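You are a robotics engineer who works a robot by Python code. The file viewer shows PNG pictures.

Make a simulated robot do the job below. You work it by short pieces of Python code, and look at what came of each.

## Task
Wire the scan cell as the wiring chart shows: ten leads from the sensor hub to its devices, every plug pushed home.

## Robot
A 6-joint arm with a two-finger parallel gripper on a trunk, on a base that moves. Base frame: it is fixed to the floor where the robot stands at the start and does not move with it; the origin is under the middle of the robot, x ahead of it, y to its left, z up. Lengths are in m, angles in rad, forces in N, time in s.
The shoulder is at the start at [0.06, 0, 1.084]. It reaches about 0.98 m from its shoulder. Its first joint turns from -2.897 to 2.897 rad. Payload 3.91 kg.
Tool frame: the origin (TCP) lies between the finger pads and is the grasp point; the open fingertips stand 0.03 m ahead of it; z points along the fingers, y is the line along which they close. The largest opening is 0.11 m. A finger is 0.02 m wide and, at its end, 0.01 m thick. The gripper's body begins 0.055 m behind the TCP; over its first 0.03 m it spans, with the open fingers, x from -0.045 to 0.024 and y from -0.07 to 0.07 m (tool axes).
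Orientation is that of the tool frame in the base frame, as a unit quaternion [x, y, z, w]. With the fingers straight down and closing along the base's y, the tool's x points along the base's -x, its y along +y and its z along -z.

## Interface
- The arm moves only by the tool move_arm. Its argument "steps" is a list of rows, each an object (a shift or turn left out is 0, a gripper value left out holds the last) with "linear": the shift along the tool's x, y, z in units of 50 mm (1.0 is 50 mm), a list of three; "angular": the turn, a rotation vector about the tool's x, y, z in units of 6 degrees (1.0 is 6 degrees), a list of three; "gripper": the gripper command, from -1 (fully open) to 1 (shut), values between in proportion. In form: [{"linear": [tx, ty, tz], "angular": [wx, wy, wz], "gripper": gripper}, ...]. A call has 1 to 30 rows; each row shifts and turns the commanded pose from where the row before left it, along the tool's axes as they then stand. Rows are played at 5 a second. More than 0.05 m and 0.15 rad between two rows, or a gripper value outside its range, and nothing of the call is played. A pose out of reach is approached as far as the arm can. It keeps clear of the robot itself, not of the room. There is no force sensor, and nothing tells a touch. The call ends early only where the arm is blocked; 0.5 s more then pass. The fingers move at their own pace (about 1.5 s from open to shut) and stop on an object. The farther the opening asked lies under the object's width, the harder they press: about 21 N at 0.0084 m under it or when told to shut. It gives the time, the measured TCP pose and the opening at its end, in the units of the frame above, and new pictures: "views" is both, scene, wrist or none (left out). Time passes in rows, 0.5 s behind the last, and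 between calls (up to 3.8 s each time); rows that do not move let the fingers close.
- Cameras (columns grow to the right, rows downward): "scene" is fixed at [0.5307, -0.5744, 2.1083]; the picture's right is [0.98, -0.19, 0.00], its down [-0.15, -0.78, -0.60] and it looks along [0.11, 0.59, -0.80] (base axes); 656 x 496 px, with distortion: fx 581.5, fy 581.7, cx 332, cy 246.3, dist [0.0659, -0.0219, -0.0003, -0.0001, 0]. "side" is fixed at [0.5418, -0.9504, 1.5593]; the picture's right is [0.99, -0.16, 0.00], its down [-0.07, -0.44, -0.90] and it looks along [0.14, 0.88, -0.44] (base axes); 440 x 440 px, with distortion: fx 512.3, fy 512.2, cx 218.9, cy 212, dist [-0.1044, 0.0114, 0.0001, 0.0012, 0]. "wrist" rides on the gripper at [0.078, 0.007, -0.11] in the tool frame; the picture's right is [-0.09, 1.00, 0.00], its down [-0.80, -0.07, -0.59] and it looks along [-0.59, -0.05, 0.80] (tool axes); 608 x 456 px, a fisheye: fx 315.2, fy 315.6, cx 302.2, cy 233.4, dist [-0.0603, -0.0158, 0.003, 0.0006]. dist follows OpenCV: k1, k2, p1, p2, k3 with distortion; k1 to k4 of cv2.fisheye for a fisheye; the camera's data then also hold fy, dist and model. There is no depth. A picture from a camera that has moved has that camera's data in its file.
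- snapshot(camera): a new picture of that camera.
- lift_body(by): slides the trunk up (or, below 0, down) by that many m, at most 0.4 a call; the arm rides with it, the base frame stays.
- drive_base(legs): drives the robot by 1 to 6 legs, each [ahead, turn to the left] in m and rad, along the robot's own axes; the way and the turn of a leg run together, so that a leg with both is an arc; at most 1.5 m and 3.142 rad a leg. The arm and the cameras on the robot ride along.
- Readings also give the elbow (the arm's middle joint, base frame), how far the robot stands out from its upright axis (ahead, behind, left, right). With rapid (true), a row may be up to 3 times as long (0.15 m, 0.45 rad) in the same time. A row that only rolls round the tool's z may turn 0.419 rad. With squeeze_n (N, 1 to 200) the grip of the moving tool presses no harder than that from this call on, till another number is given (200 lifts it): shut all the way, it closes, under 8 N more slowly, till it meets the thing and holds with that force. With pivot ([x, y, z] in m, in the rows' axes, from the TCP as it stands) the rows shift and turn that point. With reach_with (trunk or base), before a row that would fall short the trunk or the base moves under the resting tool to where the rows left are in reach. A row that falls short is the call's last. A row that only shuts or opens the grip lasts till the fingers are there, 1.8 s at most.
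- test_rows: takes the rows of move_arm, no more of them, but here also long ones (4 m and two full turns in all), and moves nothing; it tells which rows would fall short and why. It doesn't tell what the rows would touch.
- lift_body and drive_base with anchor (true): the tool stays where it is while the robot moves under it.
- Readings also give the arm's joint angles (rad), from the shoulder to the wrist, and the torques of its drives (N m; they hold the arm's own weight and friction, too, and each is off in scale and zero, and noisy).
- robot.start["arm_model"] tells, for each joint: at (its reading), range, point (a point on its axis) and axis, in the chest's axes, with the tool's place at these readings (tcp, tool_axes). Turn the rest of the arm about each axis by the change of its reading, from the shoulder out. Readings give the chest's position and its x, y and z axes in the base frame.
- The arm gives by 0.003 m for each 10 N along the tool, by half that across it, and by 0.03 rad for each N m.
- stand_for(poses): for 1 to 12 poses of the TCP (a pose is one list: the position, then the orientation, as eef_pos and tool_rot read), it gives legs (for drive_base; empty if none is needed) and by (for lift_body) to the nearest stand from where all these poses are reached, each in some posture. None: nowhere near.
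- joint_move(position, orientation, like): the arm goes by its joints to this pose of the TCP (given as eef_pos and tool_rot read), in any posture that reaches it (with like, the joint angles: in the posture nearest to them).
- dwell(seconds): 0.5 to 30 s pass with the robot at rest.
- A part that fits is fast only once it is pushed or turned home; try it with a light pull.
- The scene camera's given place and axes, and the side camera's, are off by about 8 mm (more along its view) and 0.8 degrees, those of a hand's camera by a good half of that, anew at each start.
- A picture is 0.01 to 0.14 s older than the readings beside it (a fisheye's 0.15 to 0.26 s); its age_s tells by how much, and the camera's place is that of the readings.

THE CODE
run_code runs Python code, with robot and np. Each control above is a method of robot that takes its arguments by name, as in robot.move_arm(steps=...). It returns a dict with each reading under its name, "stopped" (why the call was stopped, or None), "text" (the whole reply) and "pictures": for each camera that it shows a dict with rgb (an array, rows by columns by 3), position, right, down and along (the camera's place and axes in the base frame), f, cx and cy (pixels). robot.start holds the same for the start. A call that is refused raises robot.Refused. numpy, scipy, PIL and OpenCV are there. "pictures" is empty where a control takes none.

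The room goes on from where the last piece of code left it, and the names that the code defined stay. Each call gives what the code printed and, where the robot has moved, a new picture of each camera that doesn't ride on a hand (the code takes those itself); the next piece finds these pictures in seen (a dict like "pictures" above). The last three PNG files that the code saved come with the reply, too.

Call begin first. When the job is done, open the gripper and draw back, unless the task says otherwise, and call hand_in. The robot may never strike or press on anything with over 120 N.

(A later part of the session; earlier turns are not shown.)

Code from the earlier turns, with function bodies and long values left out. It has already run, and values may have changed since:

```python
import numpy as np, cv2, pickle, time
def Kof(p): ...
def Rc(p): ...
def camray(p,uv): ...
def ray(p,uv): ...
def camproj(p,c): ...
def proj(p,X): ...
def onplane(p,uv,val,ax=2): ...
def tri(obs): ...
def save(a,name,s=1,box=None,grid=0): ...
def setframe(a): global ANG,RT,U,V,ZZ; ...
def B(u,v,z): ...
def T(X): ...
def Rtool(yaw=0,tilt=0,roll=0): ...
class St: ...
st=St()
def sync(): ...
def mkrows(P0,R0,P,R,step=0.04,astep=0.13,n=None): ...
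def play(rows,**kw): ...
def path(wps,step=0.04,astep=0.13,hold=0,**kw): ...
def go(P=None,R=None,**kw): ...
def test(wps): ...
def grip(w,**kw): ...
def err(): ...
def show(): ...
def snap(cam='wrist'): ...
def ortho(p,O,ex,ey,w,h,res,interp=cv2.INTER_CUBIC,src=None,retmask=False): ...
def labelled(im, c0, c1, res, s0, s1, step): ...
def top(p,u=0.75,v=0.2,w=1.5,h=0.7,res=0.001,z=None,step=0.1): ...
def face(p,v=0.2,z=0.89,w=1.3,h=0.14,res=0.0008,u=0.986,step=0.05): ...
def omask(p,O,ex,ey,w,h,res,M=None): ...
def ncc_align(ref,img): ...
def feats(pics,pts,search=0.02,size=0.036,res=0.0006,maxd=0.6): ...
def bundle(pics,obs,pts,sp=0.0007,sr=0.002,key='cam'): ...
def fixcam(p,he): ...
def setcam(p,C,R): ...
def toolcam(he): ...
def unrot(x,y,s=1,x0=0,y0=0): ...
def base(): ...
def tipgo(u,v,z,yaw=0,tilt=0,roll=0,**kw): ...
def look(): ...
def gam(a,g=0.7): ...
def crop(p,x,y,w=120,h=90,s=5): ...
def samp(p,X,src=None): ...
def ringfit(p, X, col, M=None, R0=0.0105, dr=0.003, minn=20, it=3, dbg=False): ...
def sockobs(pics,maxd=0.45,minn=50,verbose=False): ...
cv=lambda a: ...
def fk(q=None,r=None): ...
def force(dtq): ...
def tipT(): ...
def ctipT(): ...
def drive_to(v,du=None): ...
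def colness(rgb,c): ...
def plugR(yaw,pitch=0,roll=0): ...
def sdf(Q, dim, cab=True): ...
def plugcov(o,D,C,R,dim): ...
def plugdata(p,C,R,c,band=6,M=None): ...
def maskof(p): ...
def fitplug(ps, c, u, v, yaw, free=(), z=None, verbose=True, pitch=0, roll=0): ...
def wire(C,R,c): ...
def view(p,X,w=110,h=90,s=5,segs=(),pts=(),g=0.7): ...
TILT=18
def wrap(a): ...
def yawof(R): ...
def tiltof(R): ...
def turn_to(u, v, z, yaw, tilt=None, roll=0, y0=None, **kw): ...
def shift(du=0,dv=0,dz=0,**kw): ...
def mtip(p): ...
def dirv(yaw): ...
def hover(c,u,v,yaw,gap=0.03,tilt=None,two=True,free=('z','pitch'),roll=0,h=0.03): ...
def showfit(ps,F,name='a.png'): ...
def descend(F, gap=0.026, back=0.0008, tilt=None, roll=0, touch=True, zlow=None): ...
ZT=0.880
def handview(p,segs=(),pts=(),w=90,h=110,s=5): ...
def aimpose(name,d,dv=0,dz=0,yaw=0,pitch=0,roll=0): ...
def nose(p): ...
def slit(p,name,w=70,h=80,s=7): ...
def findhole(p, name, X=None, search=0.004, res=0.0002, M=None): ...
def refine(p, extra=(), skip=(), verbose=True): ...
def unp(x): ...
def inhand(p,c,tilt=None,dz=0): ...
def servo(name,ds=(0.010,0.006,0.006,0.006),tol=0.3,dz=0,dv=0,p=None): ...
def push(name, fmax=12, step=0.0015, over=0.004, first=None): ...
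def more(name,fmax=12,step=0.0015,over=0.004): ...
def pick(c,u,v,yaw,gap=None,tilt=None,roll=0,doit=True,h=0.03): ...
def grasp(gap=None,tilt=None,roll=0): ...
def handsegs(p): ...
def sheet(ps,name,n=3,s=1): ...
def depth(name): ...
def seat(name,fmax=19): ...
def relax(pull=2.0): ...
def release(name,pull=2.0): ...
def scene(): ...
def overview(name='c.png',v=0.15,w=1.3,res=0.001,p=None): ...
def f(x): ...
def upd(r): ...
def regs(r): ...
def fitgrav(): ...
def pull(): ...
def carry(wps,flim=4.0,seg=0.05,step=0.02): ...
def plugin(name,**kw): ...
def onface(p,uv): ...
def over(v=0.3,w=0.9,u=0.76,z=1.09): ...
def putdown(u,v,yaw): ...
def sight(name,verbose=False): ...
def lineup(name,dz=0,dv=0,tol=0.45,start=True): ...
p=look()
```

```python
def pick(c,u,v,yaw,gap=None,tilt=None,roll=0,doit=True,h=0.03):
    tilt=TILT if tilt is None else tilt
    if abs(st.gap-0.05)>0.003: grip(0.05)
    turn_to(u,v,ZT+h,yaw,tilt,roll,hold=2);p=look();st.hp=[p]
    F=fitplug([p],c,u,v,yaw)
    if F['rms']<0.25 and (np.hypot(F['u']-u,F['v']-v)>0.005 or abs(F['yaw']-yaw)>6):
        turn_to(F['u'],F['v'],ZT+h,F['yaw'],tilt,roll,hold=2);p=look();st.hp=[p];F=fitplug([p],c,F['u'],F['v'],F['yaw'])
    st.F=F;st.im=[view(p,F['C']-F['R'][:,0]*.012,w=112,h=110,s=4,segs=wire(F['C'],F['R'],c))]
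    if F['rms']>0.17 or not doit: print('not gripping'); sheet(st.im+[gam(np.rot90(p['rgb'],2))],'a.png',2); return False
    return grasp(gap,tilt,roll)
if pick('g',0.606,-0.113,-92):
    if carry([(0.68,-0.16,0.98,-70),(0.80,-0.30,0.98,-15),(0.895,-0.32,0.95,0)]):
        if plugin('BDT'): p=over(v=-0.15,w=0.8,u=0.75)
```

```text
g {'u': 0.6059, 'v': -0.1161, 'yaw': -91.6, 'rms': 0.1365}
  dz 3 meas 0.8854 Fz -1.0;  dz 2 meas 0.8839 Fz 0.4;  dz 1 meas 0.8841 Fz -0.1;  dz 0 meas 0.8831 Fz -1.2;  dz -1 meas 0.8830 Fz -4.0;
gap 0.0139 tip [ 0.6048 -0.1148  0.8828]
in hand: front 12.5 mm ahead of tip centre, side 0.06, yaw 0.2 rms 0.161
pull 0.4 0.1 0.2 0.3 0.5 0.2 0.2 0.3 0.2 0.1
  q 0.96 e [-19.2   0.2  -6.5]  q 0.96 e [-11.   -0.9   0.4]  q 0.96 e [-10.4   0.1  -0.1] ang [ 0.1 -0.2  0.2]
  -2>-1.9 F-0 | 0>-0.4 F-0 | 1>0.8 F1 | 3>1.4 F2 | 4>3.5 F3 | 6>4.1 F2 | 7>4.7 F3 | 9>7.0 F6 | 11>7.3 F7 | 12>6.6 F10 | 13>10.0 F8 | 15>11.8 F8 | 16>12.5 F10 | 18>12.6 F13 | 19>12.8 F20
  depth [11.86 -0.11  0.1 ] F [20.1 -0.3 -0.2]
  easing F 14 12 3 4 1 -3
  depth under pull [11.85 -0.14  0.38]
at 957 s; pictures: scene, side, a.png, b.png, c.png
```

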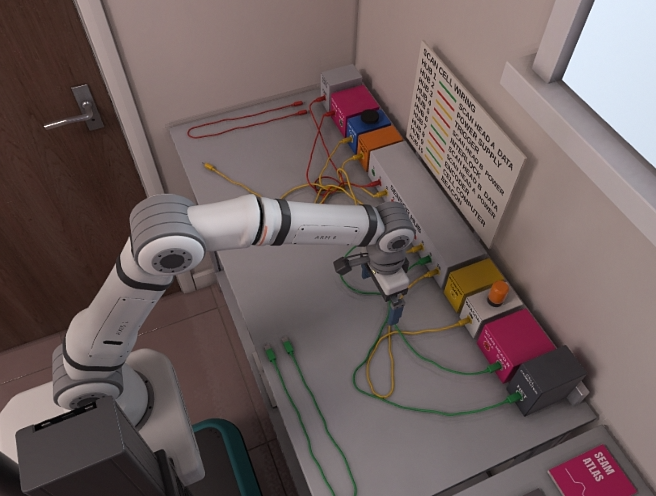

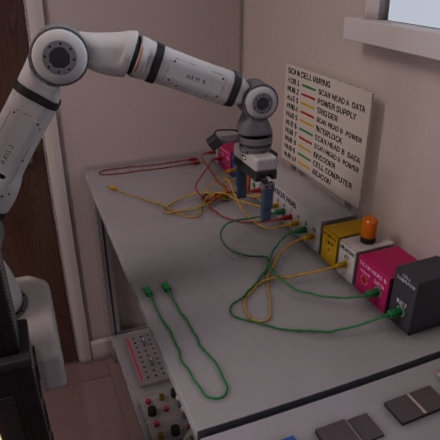

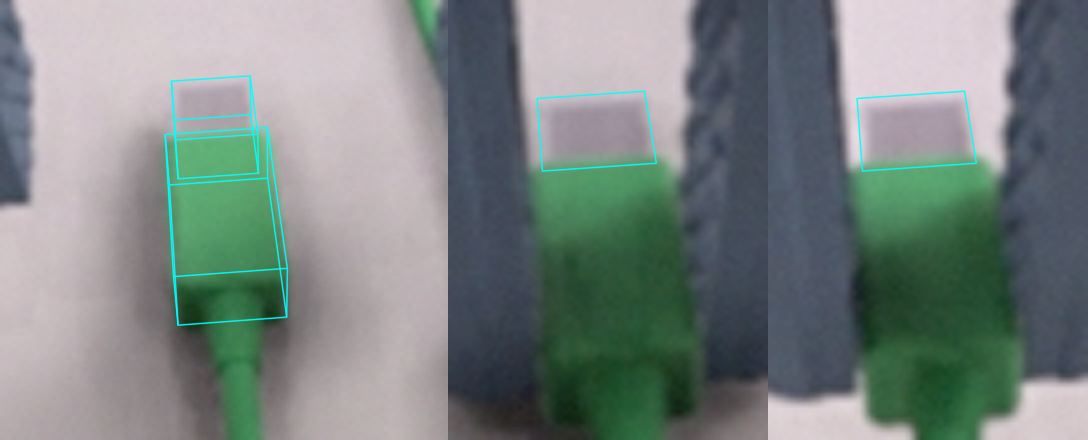

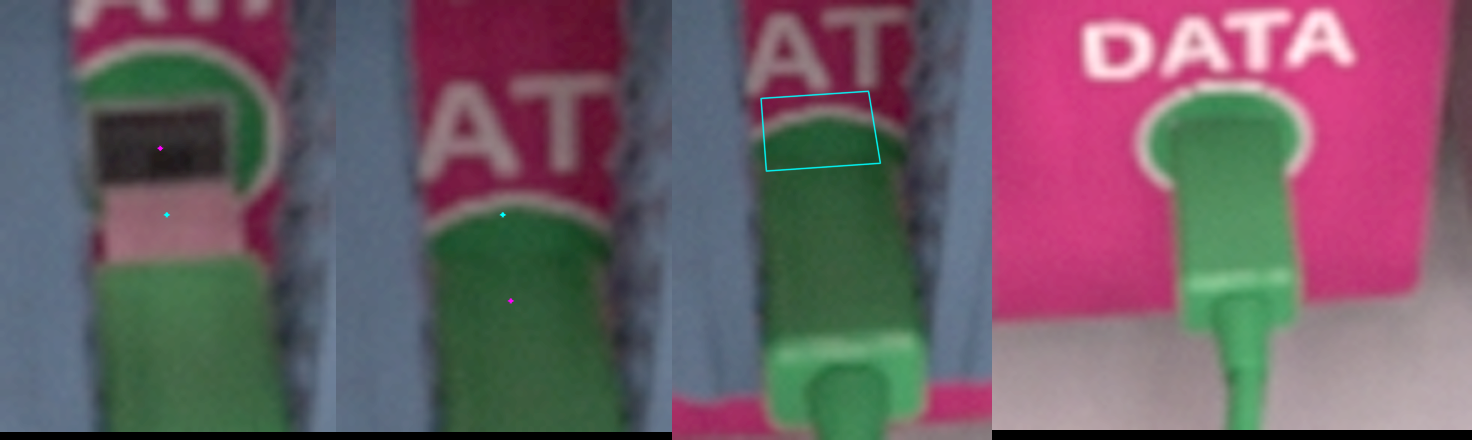

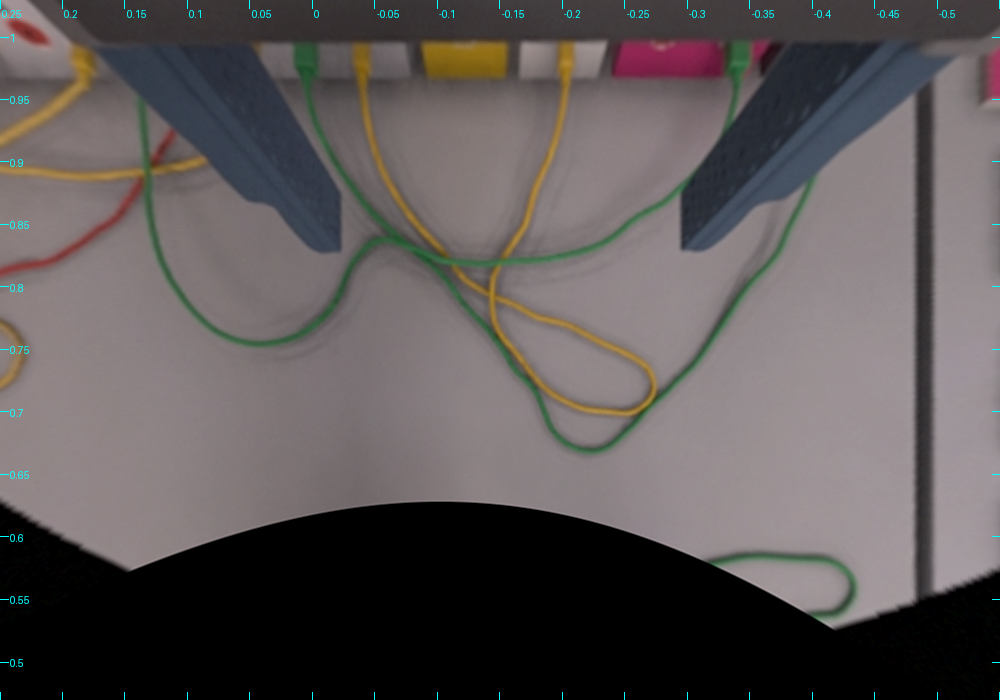

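```python
tipgo(0.68,-0.08,1.06,0,0); drive_to(0.30)
tipgo(0.66,0.45,1.08,0,0,hold=2); p=look(); overview(p=p,v=0.42,w=0.7,res=0.0008)
```

```text
base (array([0.1838, 0.3147, 1.0842]), np.float64(89.67170738284564))
at 962 s; pictures: scene, side, c.png
```

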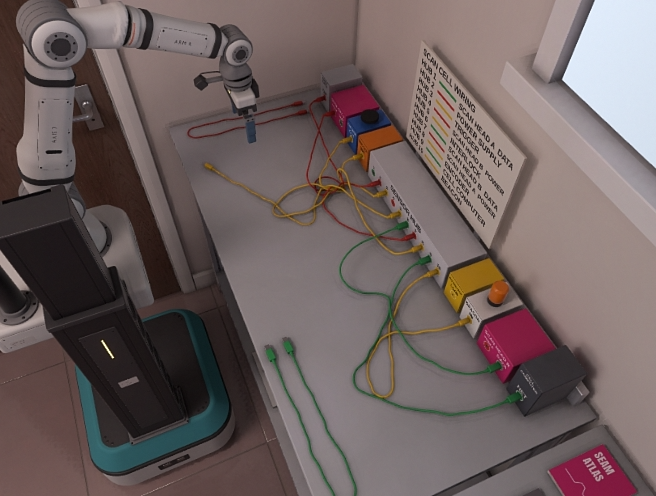

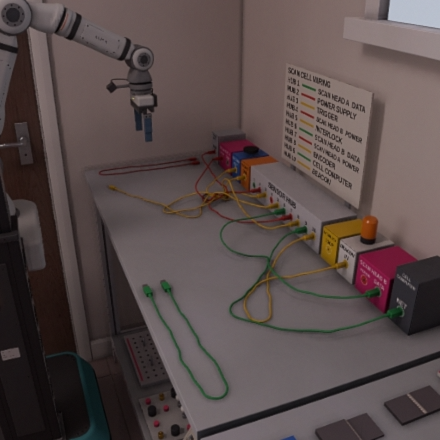

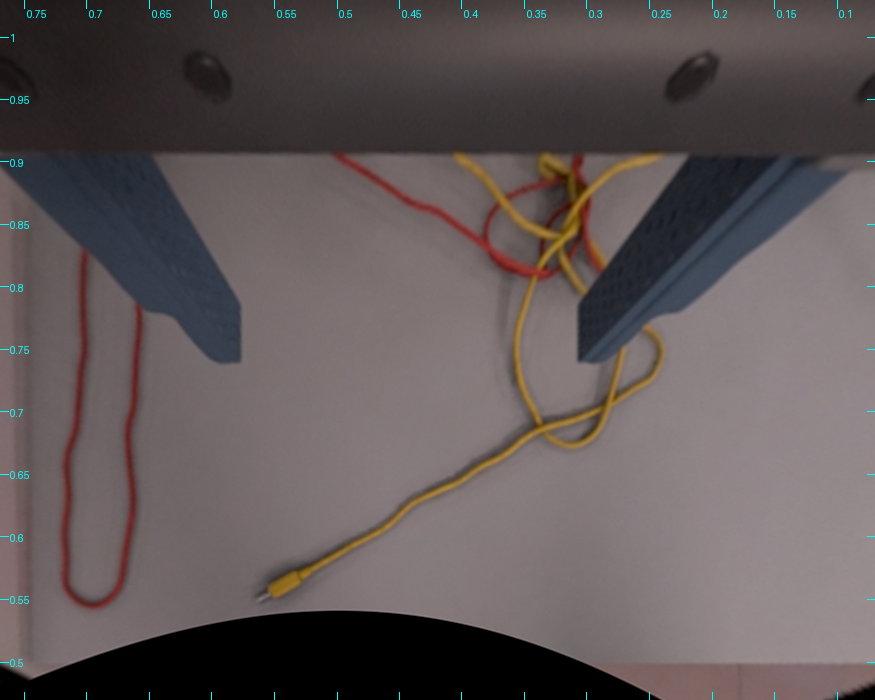

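```python
def drive_anch(v):
    c,h,_,_=base(); r=upd(robot.drive_base(legs=[[v-c[1],np.radians(90-h)]],anchor=True)); sync(); print('base',base()[:2]); return r
turn_to(0.58,0.52,1.0,70); turn_to(0.562,0.541,0.95,120)
if pick('y',0.562,0.541,120):
    if carry([(0.61,0.45,1.0,80),(0.68,0.30,1.03,20),(0.72,0.16,1.0,-10)]):
        drive_anch(-0.03)
        carry([(0.78,0.04,0.97,-15),(0.84,-0.05,0.96,-10)],seg=0.025,flim=3.5)
        p=look(); overview(v=0.2,w=0.9,res=0.0009)
```

```text
y {'u': 0.5648, 'v': 0.5396, 'yaw': 119.5, 'rms': 0.1098}
  dz 3 meas 0.8883 Fz 1.5;  dz 2 meas 0.8871 Fz 0.7;  dz 1 meas 0.8857 Fz 0.9;  dz 0 meas 0.8849 Fz 1.9;  dz -1 meas 0.8844 Fz 1.2;  dz -2 meas 0.8845 Fz 2.1;  dz -3 meas 0.8826 Fz -3.4;
gap 0.0109 tip [0.566  0.5431 0.8827]
in hand: front 13.4 mm ahead of tip centre, side -0.48, yaw -1.3 rms 0.146
pull 0.3 1.2 0.4 0.1 0.7 0.5 0.9 0.8 0.6 0.4
base (array([ 0.1804, -0.0334,  1.0838]), np.float64(89.97188032277836))
pull 0.4 0.7 0.1 0.4 0.7 0.1 0.0 0.7 0.6 0.5 1.1
at 1007 s; pictures: scene, side, a.png, c.png
```

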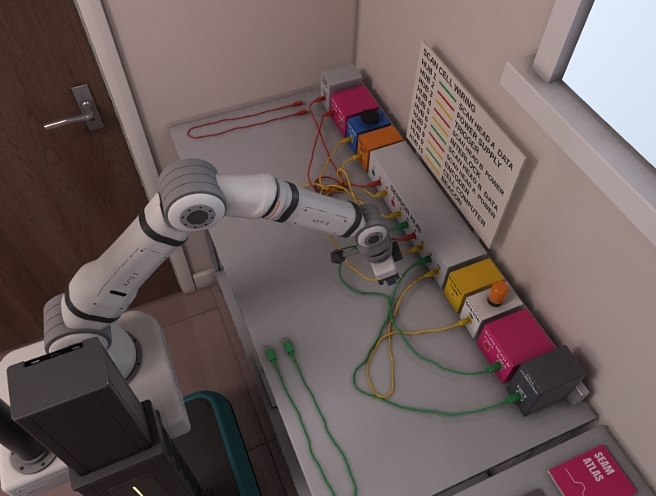

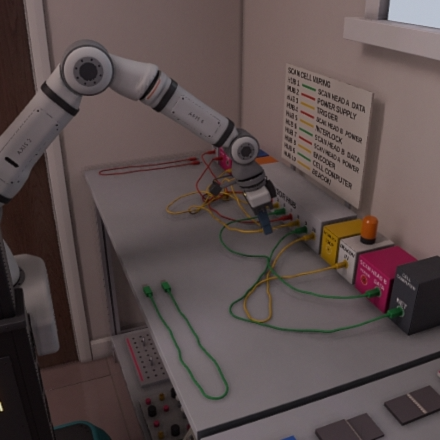

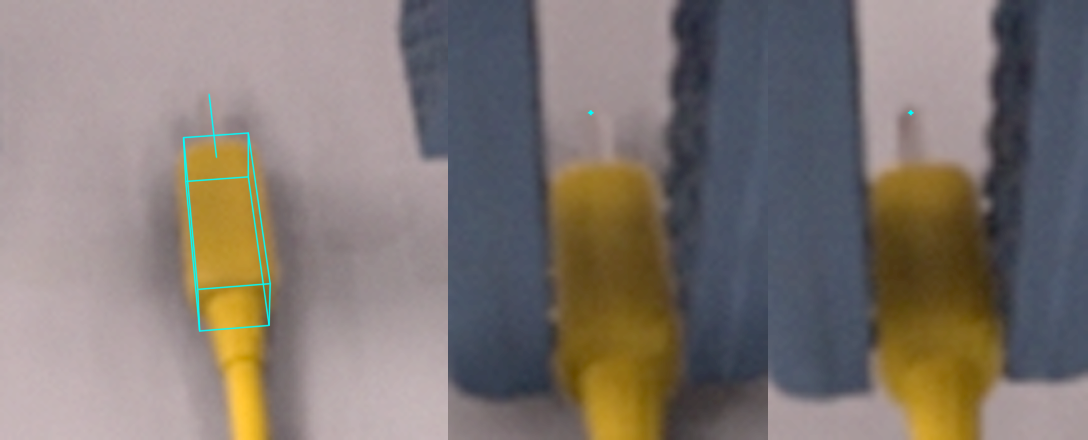

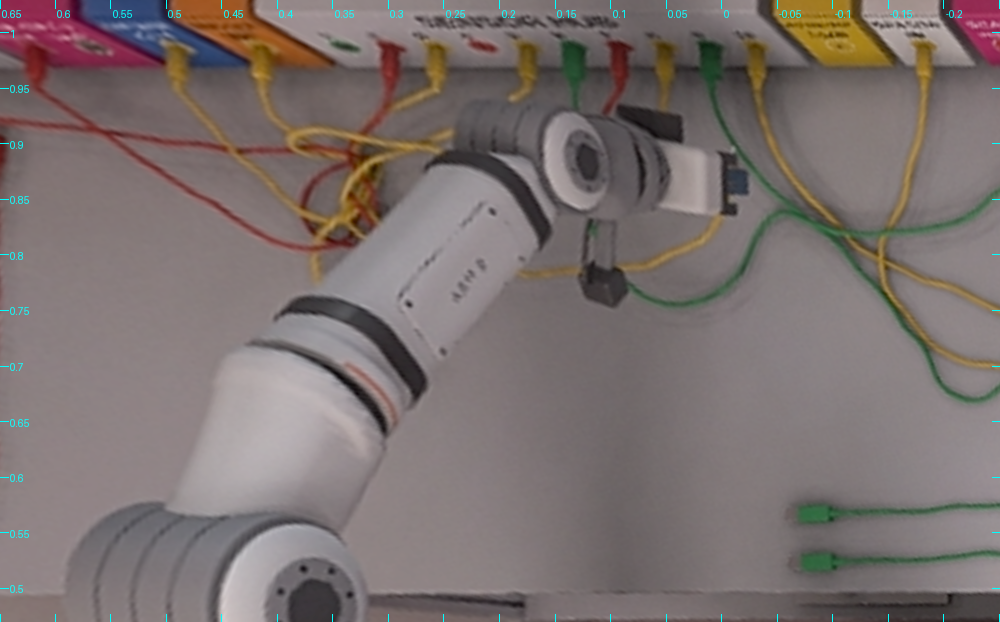

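```python
ok=carry([(0.875,-0.10,0.95,-5),(0.895,-0.125,0.945,0),(0.92,-0.128,0.935,0)],seg=0.012,step=0.008,flim=3.5)
p=look(); save(gam(np.rot90(p['rgb'],2)),'b.png'); save(seen['side'] if False else snap('side'),'a.png',4,(140,150,360,300))
```

```text
pull 0.6 0.7 0.5 0.8 0.6 0.4 0.4 0.9 0.7 0.7 0.8 0.8
at 1017 s; pictures: scene, side, b.png, a.png
```

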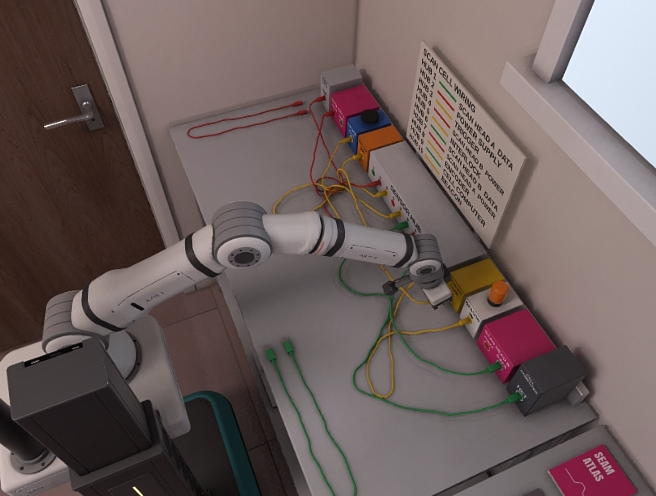

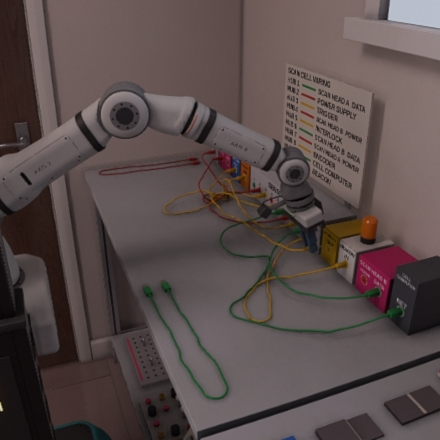

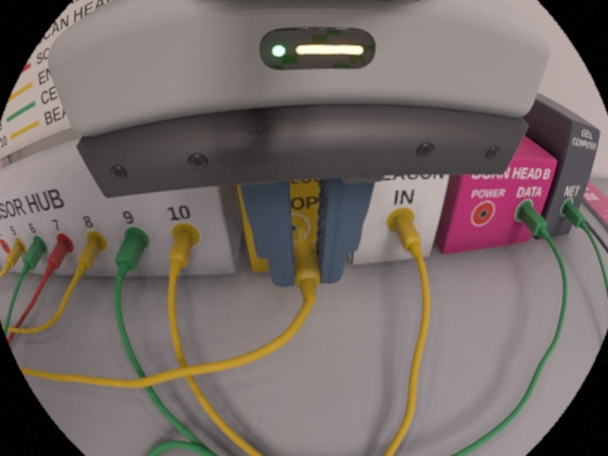

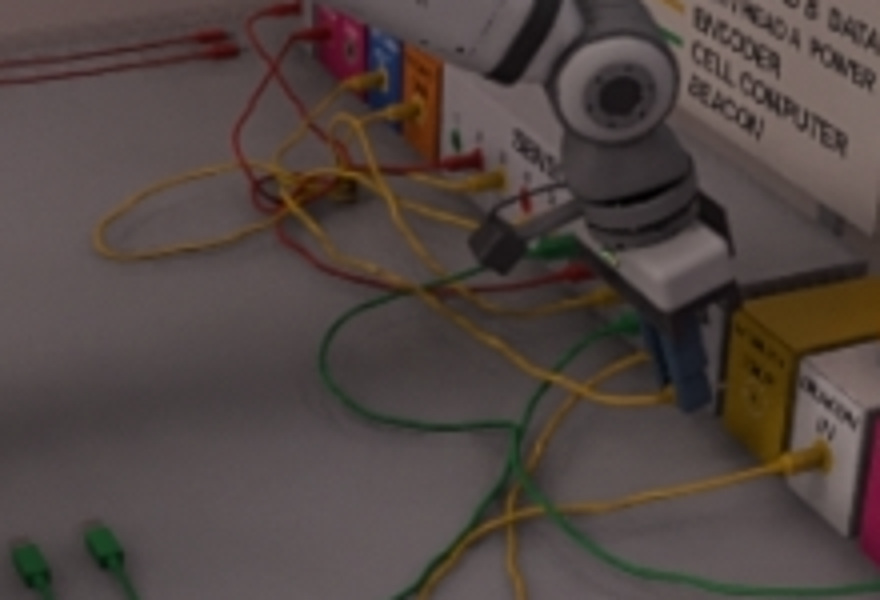

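```python
if plugin('ILK'):
    turn_to(0.85,-0.10,1.02,0); turn_to(0.72,0.08,1.06,0); drive_to(0.38)
    turn_to(0.86,0.62,0.98,0)
    pick('r',0.90,0.654,0,doit=False)
```

```text
q 0.99 e [-14.5  -0.4  -0.7]  q 0.99 e [-10.7  -0.6  -0.1]  q 0.99 e [-6.1  0.6  0.3]  q 0.99 e [-6.8  0.6 -1.3]  q 0.99 e [-6.7  0.3  0.8]  q 0.99 e [-6.6 -0.5  0.5]  q 0.99 e [-6.8 -0.4  0.4] ang [-0.  -0.2  0.3]
  -1>0.4 F0 | 0>1.1 F-0 | 2>2.6 F1 | 3>4.3 F2 | 5>4.2 F4 | 6>5.4 F3 | 8>7.9 F4 | 9>8.4 F5 | 11>8.6 F7 | 12>9.0 F8 | 14>8.6 F10 | 15>9.1 F11 | 17>14.4 F9 | 18>14.5 F13 | 20>14.5 F16 | 21>14.8 F21
  depth [13.45 -0.21  0.08] F [21.5 -1.1 -1.5]
  easing F 17 11 7 6 3 -0 -2 -4
  depth under pull [13.64  0.05 -0.12]
base (array([0.1801, 0.3848, 1.0845]), np.float64(90.8613126883932))
r {'u': 0.8968, 'v': 0.6553, 'yaw': -3.4, 'rms': 0.1513}
not gripping
at 1049 s; pictures: scene, side, b.png, a.png
```

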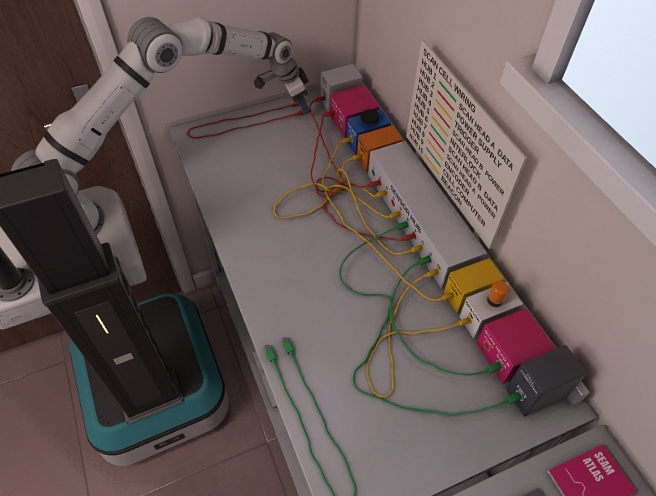

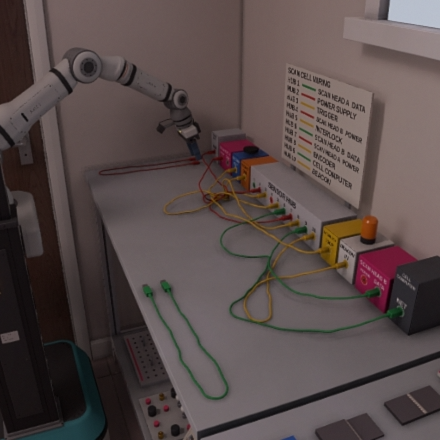

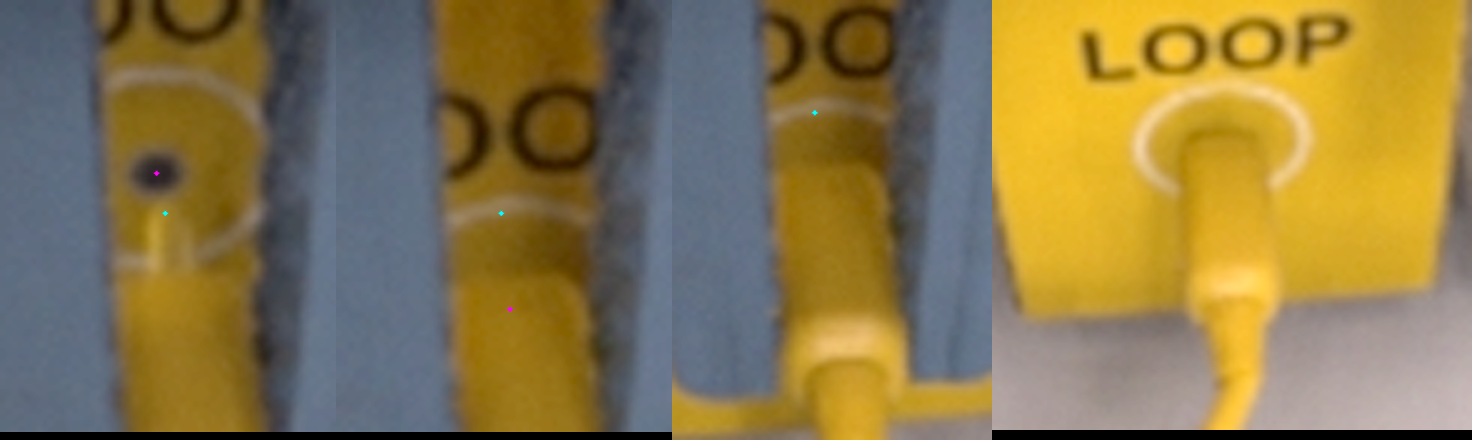

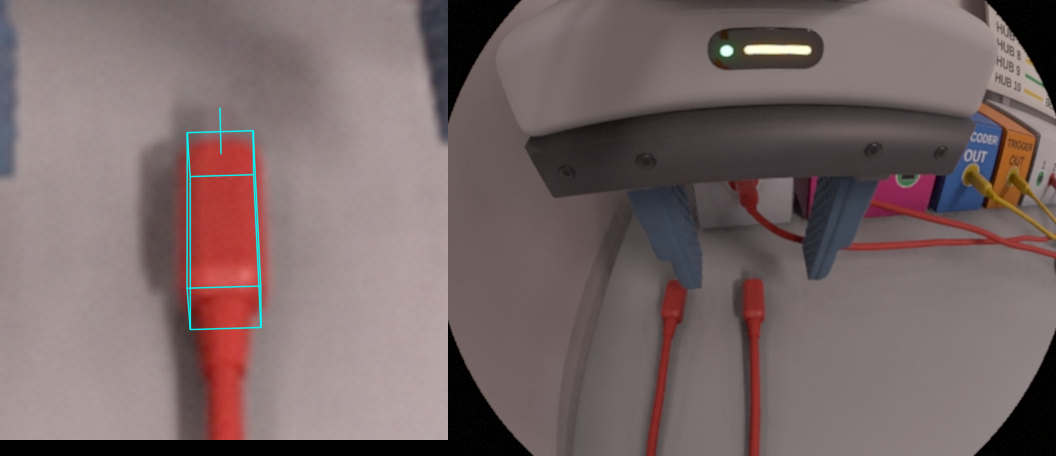

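```python
F=st.F; c='r'
descend(F,gap=0.024,back=0.001)
grip(0.015);grip(0.0);upd(robot.dwell(seconds=0.5));g0=look();print('gap',st.gap,'tip',mtip(g0))
st.h=inhand(g0,'r');st.g0=g0
shift(0,0,0.003,step=0.003); shift(-0.025,0,0.005,step=0.008); shift(0,0,0.04,step=0.015,hold=1); g1=look()
sheet([handsegs(g0),handsegs(g1)],'a.png',2)
if carry([(0.76,0.55,1.0,-20),(0.64,0.30,1.03,-60)]):
    drive_anch(0.15)
    carry([(0.60,0.10,1.0,-90),(0.58,0.0,0.98,-100)],seg=0.035)
    overview(v=0.35,w=0.9,res=0.0009)
```

```text
dz 3 meas 0.8876 Fz -0.2;  dz 2 meas 0.8869 Fz 0.1;  dz 1 meas 0.8869 Fz 0.4;  dz 0 meas 0.8861 Fz 0.1;  dz -1 meas 0.8846 Fz 0.2;  dz -2 meas 0.8845 Fz -0.5;  dz -3 meas 0.8832 Fz -0.5;  dz -4 meas 0.8832 Fz -3.4;
gap 0.011 tip [0.8962 0.6541 0.8832]
in hand: front 16.0 mm ahead of tip centre, side -0.63, yaw -0.7 rms 0.168
pull 0.2 0.3 0.2 0.2 0.8 0.1 0.2 0.3 0.4 0.2
base (array([0.1823, 0.1434, 1.0835]), np.float64(90.08310718333503))
pull 0.2 0.2 0.5 0.3 0.7 0.6 0.1 0.3 0.3
at 1085 s; pictures: scene, side, a.png, c.png
```

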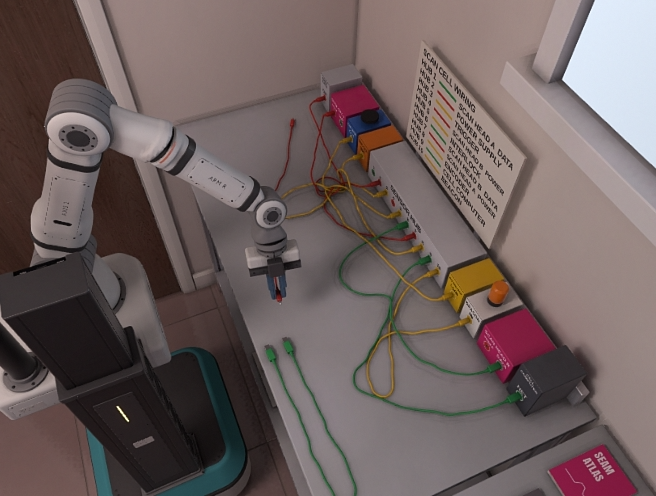

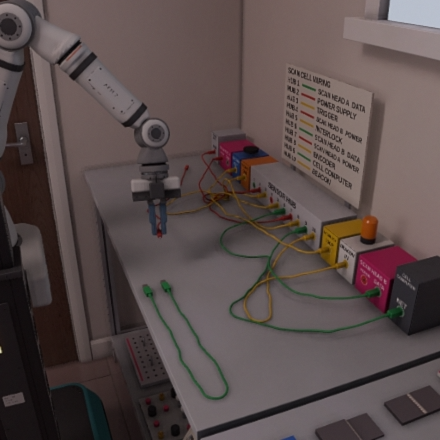

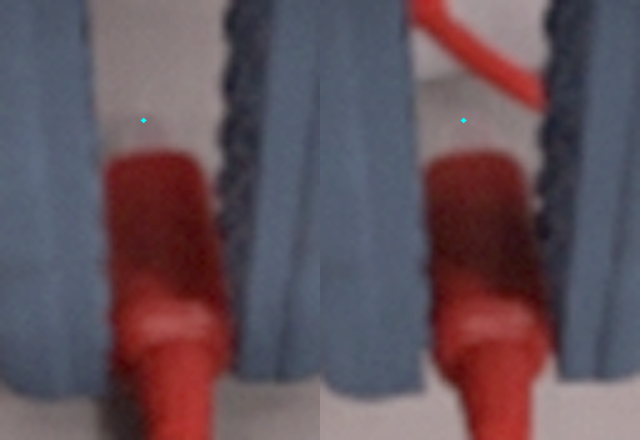

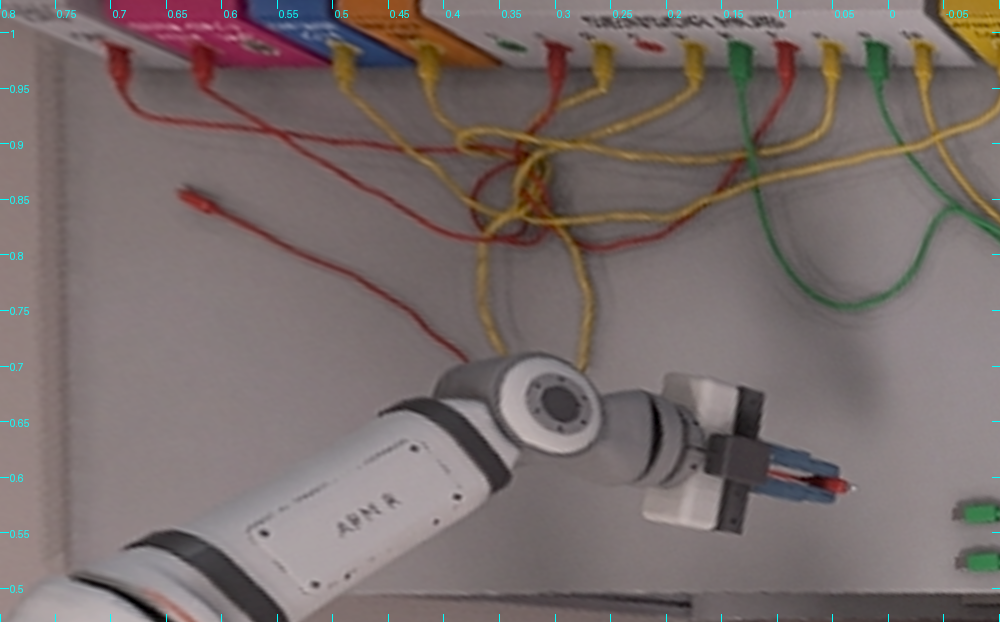

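```python
if carry([(0.70,0.10,1.0,-50),(0.85,0.18,0.99,0),(0.92,0.19,0.965,0)]):
    go(*aimpose('H4',0.012,dz=0.025),step=0.01)
    p=lineup('H4',start=False); sheet(st.im2+[gam(np.rot90(p['rgb'],2))],'b.png',2); print(pull())
```

```text
pull 0.5 0.2 0.9 0.4 0.3 0.3 0.4 0.2 0.3 0.2
  q 0.98 e [-15.   -0.3   0.1]  q 0.98 e [-10.5   1.   -0.2]  q 0.97 e [-7.3 -0.4 -1.3]  q 0.97 e [-6.8  0.5 -0.3]  q 0.98 e [-7.1 -0.6  0.5]  q 0.98 e [-6.4  0.6 -0.1]  q 0.98 e [-6.4  0.4 -0.6]  q 0.97 e [-6.4  0.3  0.1] ang [ 0.2  0.1 -0.2]
[-0.0946 -0.0417  0.1985]
at 1103 s; pictures: scene, side, b.png
```

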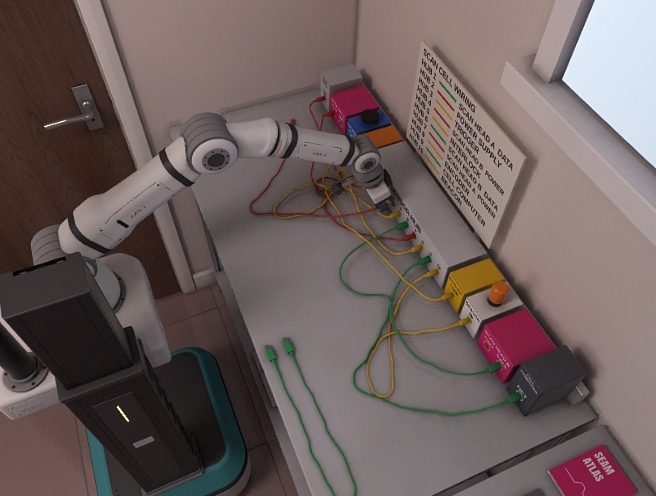

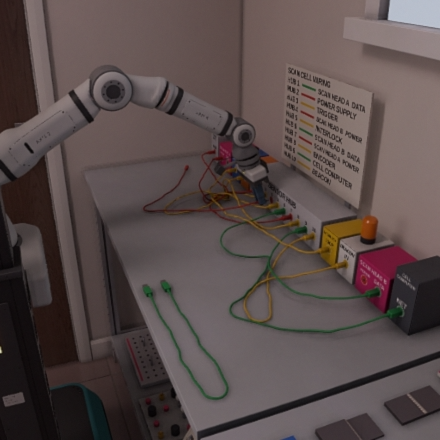

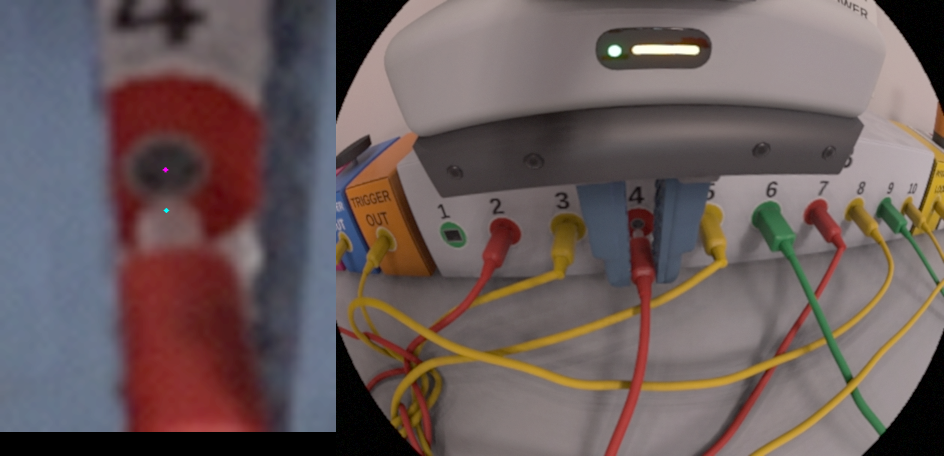

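```python
if seat('H4') and release('H4'):
    st.free=True
    turn_to(0.85,0.25,1.02,0); drive_to(0.22)
    turn_to(0.83,0.58,0.99,60)
    pick('r',0.85,0.62,60,doit=False)
```

```text
-2>-0.0 F-0 | -0>-1.1 F-0 | 1>1.0 F1 | 3>2.5 F2 | 4>3.9 F3 | 6>4.3 F4 | 7>4.2 F7 | 9>4.2 F9 | 10>5.7 F11 | 12>9.2 F8 | 13>9.7 F8 | 15>10.2 F11 | 16>10.8 F16 | 18>10.9 F18 | 19>11.1 F21
  depth [10.27  0.82 -0.59] F [21.5  0.6 -2. ]
  easing F 19 14 8 3 0 -3
  depth under pull [ 9.75 -0.02 -0.17]
base (array([0.1836, 0.217 , 1.0831]), np.float64(90.0775250961985))
r {'u': 0.8496, 'v': 0.6212, 'yaw': 62.6, 'rms': 0.1446}
not gripping
at 1123 s; pictures: scene, side, b.png, a.png
```

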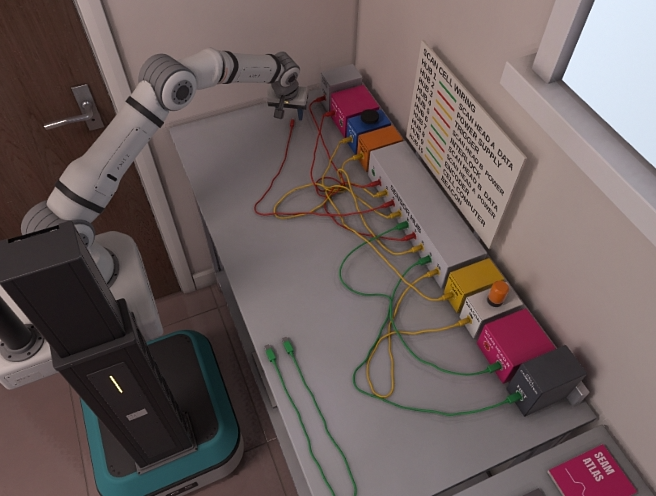

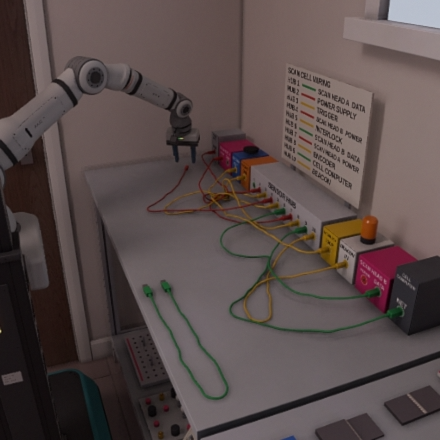

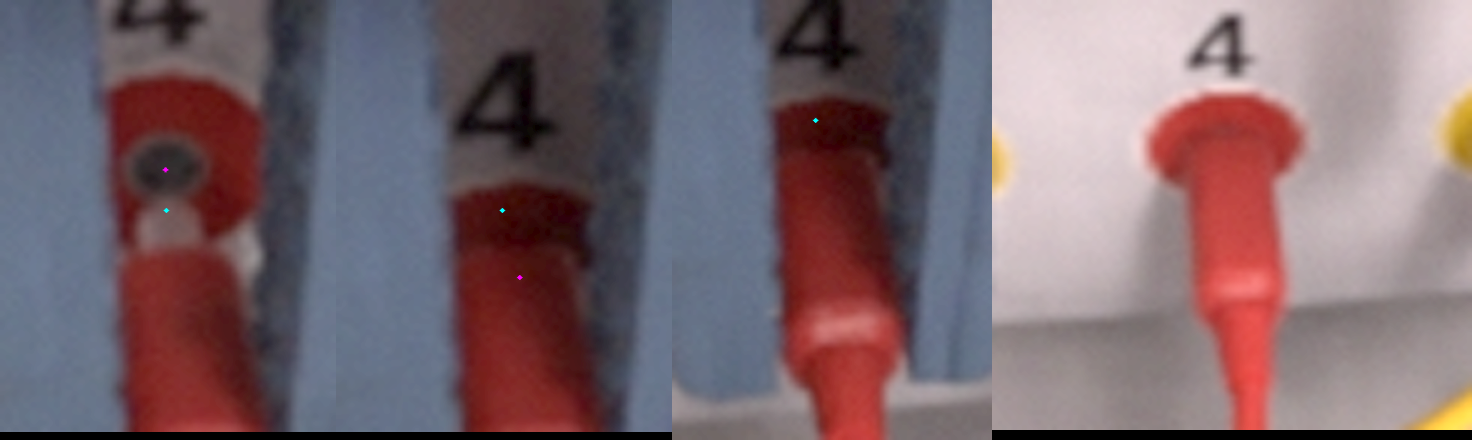

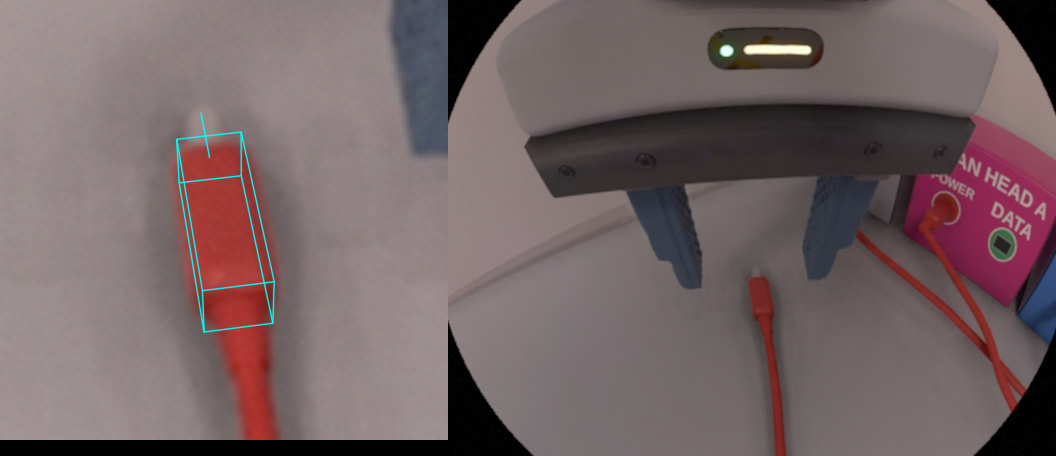

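```python
if grasp():
    if carry([(0.76,0.48,1.06,30),(0.70,0.25,1.14,0),(0.72,0.05,1.08,-10)]):
        drive_anch(-0.17)
        if carry([(0.80,-0.17,1.0,-10),(0.895,-0.27,0.95,0)]):
            if plugin('BPW'): p=over(v=-0.15,w=0.8,u=0.70)
```

```text
dz 3 meas 0.8868 Fz 0.0;  dz 2 meas 0.8863 Fz -0.5;  dz 1 meas 0.8857 Fz -0.3;  dz 0 meas 0.8830 Fz -0.1;  dz -1 meas 0.8830 Fz -0.4;  dz -2 meas 0.8829 Fz -4.8;
gap 0.0111 tip [0.8513 0.6202 0.8832]
in hand: front 14.8 mm ahead of tip centre, side -0.39, yaw -1.0 rms 0.159
pull 0.7 0.5 0.8 0.5 0.4 0.1 0.4 0.2 0.4 0.5 0.1 0.6 0.5 0.1 0.2 0.2
base (array([ 0.1828, -0.1684,  1.0839]), np.float64(89.71893923034858))
pull 0.5 0.5 0.1 0.6 0.2 0.3 0.1 0.7
  q 0.99 e [-16.2  -0.4   1.1]  q 0.98 e [-10.1   0.4  -0.3]  q 0.97 e [-6.1 -0.1 -0.7]  q 0.98 e [-6.3 -0.4  0.5]  q 0.98 e [-6.3 -0.3  0.4] ang [0.1 0.1 0.1]
  -2>-0.5 F0 | -0>0.2 F1 | 1>0.7 F3 | 3>2.8 F4 | 4>3.6 F5 | 6>5.3 F7 | 7>5.5 F9 | 9>6.5 F12 | 11>8.8 F9 | 12>9.9 F9 | 13>10.0 F12 | 15>10.0 F15 | 17>10.1 F17 | 18>10.2 F20
  depth [ 9.36 -0.02 -0.32] F [20.3  1.8 -1.8]
  easing F 18 13 10 5 1 -1 -3
  depth under pull [ 8.75  0.19 -0.34]
at 1192 s; pictures: scene, side, a.png, b.png, c.png
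```

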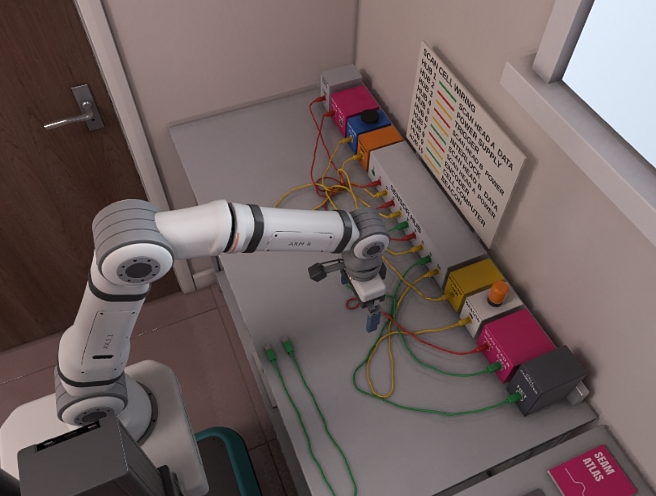

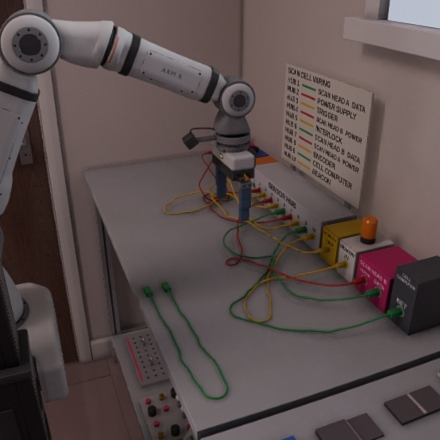

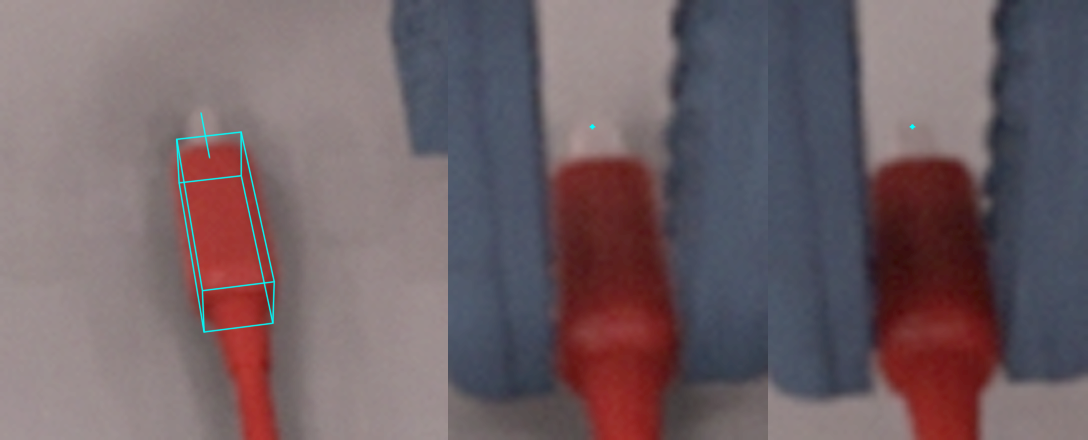

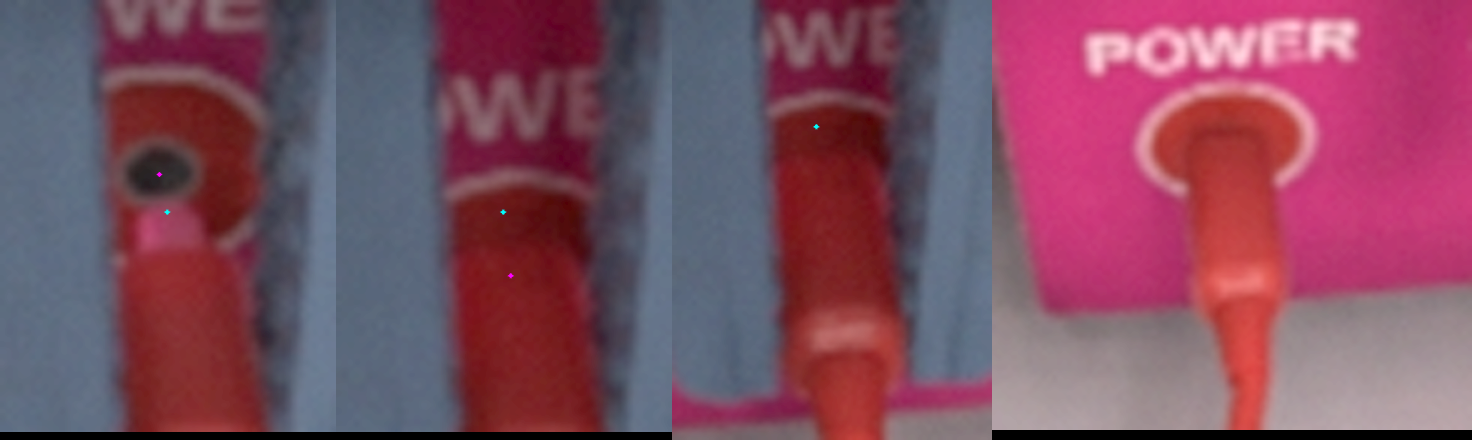

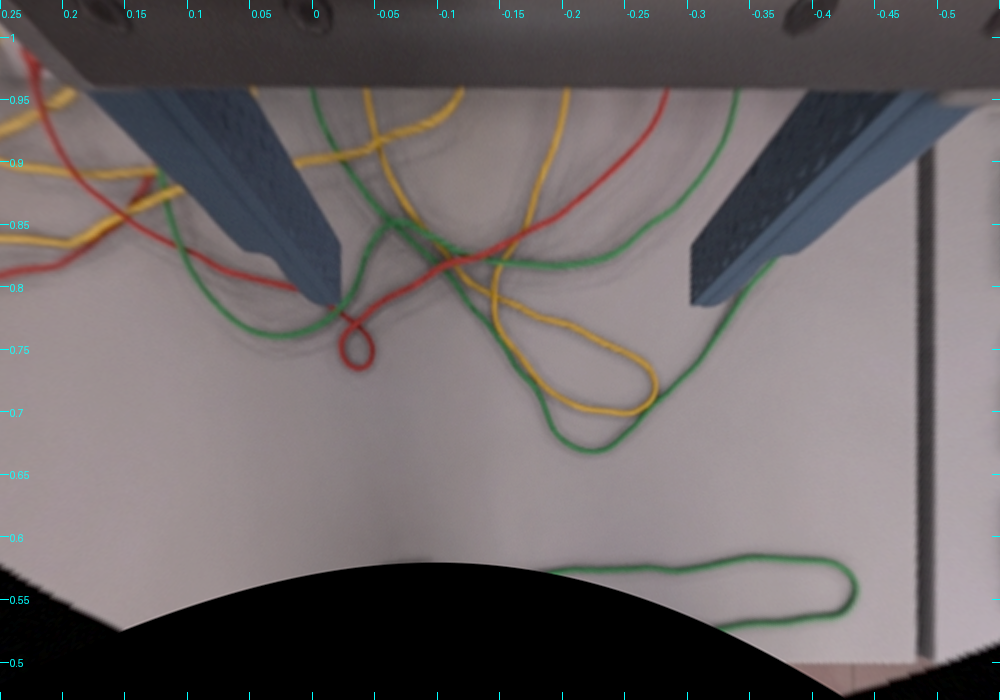

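```python
turn_to(0.58,-0.10,1.0,60); turn_to(0.525,-0.085,0.96,90)
if pick('g',0.521,-0.083,90):
    if carry([(0.56,-0.12,1.03,70),(0.66,-0.05,1.06,40),(0.72,0.10,1.04,20)]):
        drive_anch(0.20)
        if carry([(0.82,0.24,1.02,10),(0.92,0.31,0.975,0)]):
            p=look(); save(gam(np.rot90(p['rgb'],2)),'b.png')
```

```text
g {'u': 0.5229, 'v': -0.0854, 'yaw': 91.6, 'rms': 0.1232}
  dz 3 meas 0.8882 Fz 0.3;  dz 2 meas 0.8883 Fz 2.1;  dz 1 meas 0.8863 Fz 0.2;  dz 0 meas 0.8847 Fz 1.5;  dz -1 meas 0.8846 Fz 0.3;  dz -2 meas 0.8834 Fz 2.9;  dz -3 meas 0.8834 Fz -3.3;
gap 0.014 tip [ 0.5226 -0.0845  0.8822]
in hand: front 13.7 mm ahead of tip centre, side 0.48, yaw 0.8 rms 0.150
pull 0.1 0.3 0.7 0.3 0.9 0.2 0.2 0.1 0.4 0.1
base (array([0.1842, 0.1931, 1.0837]), np.float64(90.13034627436487))
pull 0.2 0.6 1.0 0.2 0.3 0.6 0.2
at 1233 s; pictures: scene, side, a.png, b.png
```

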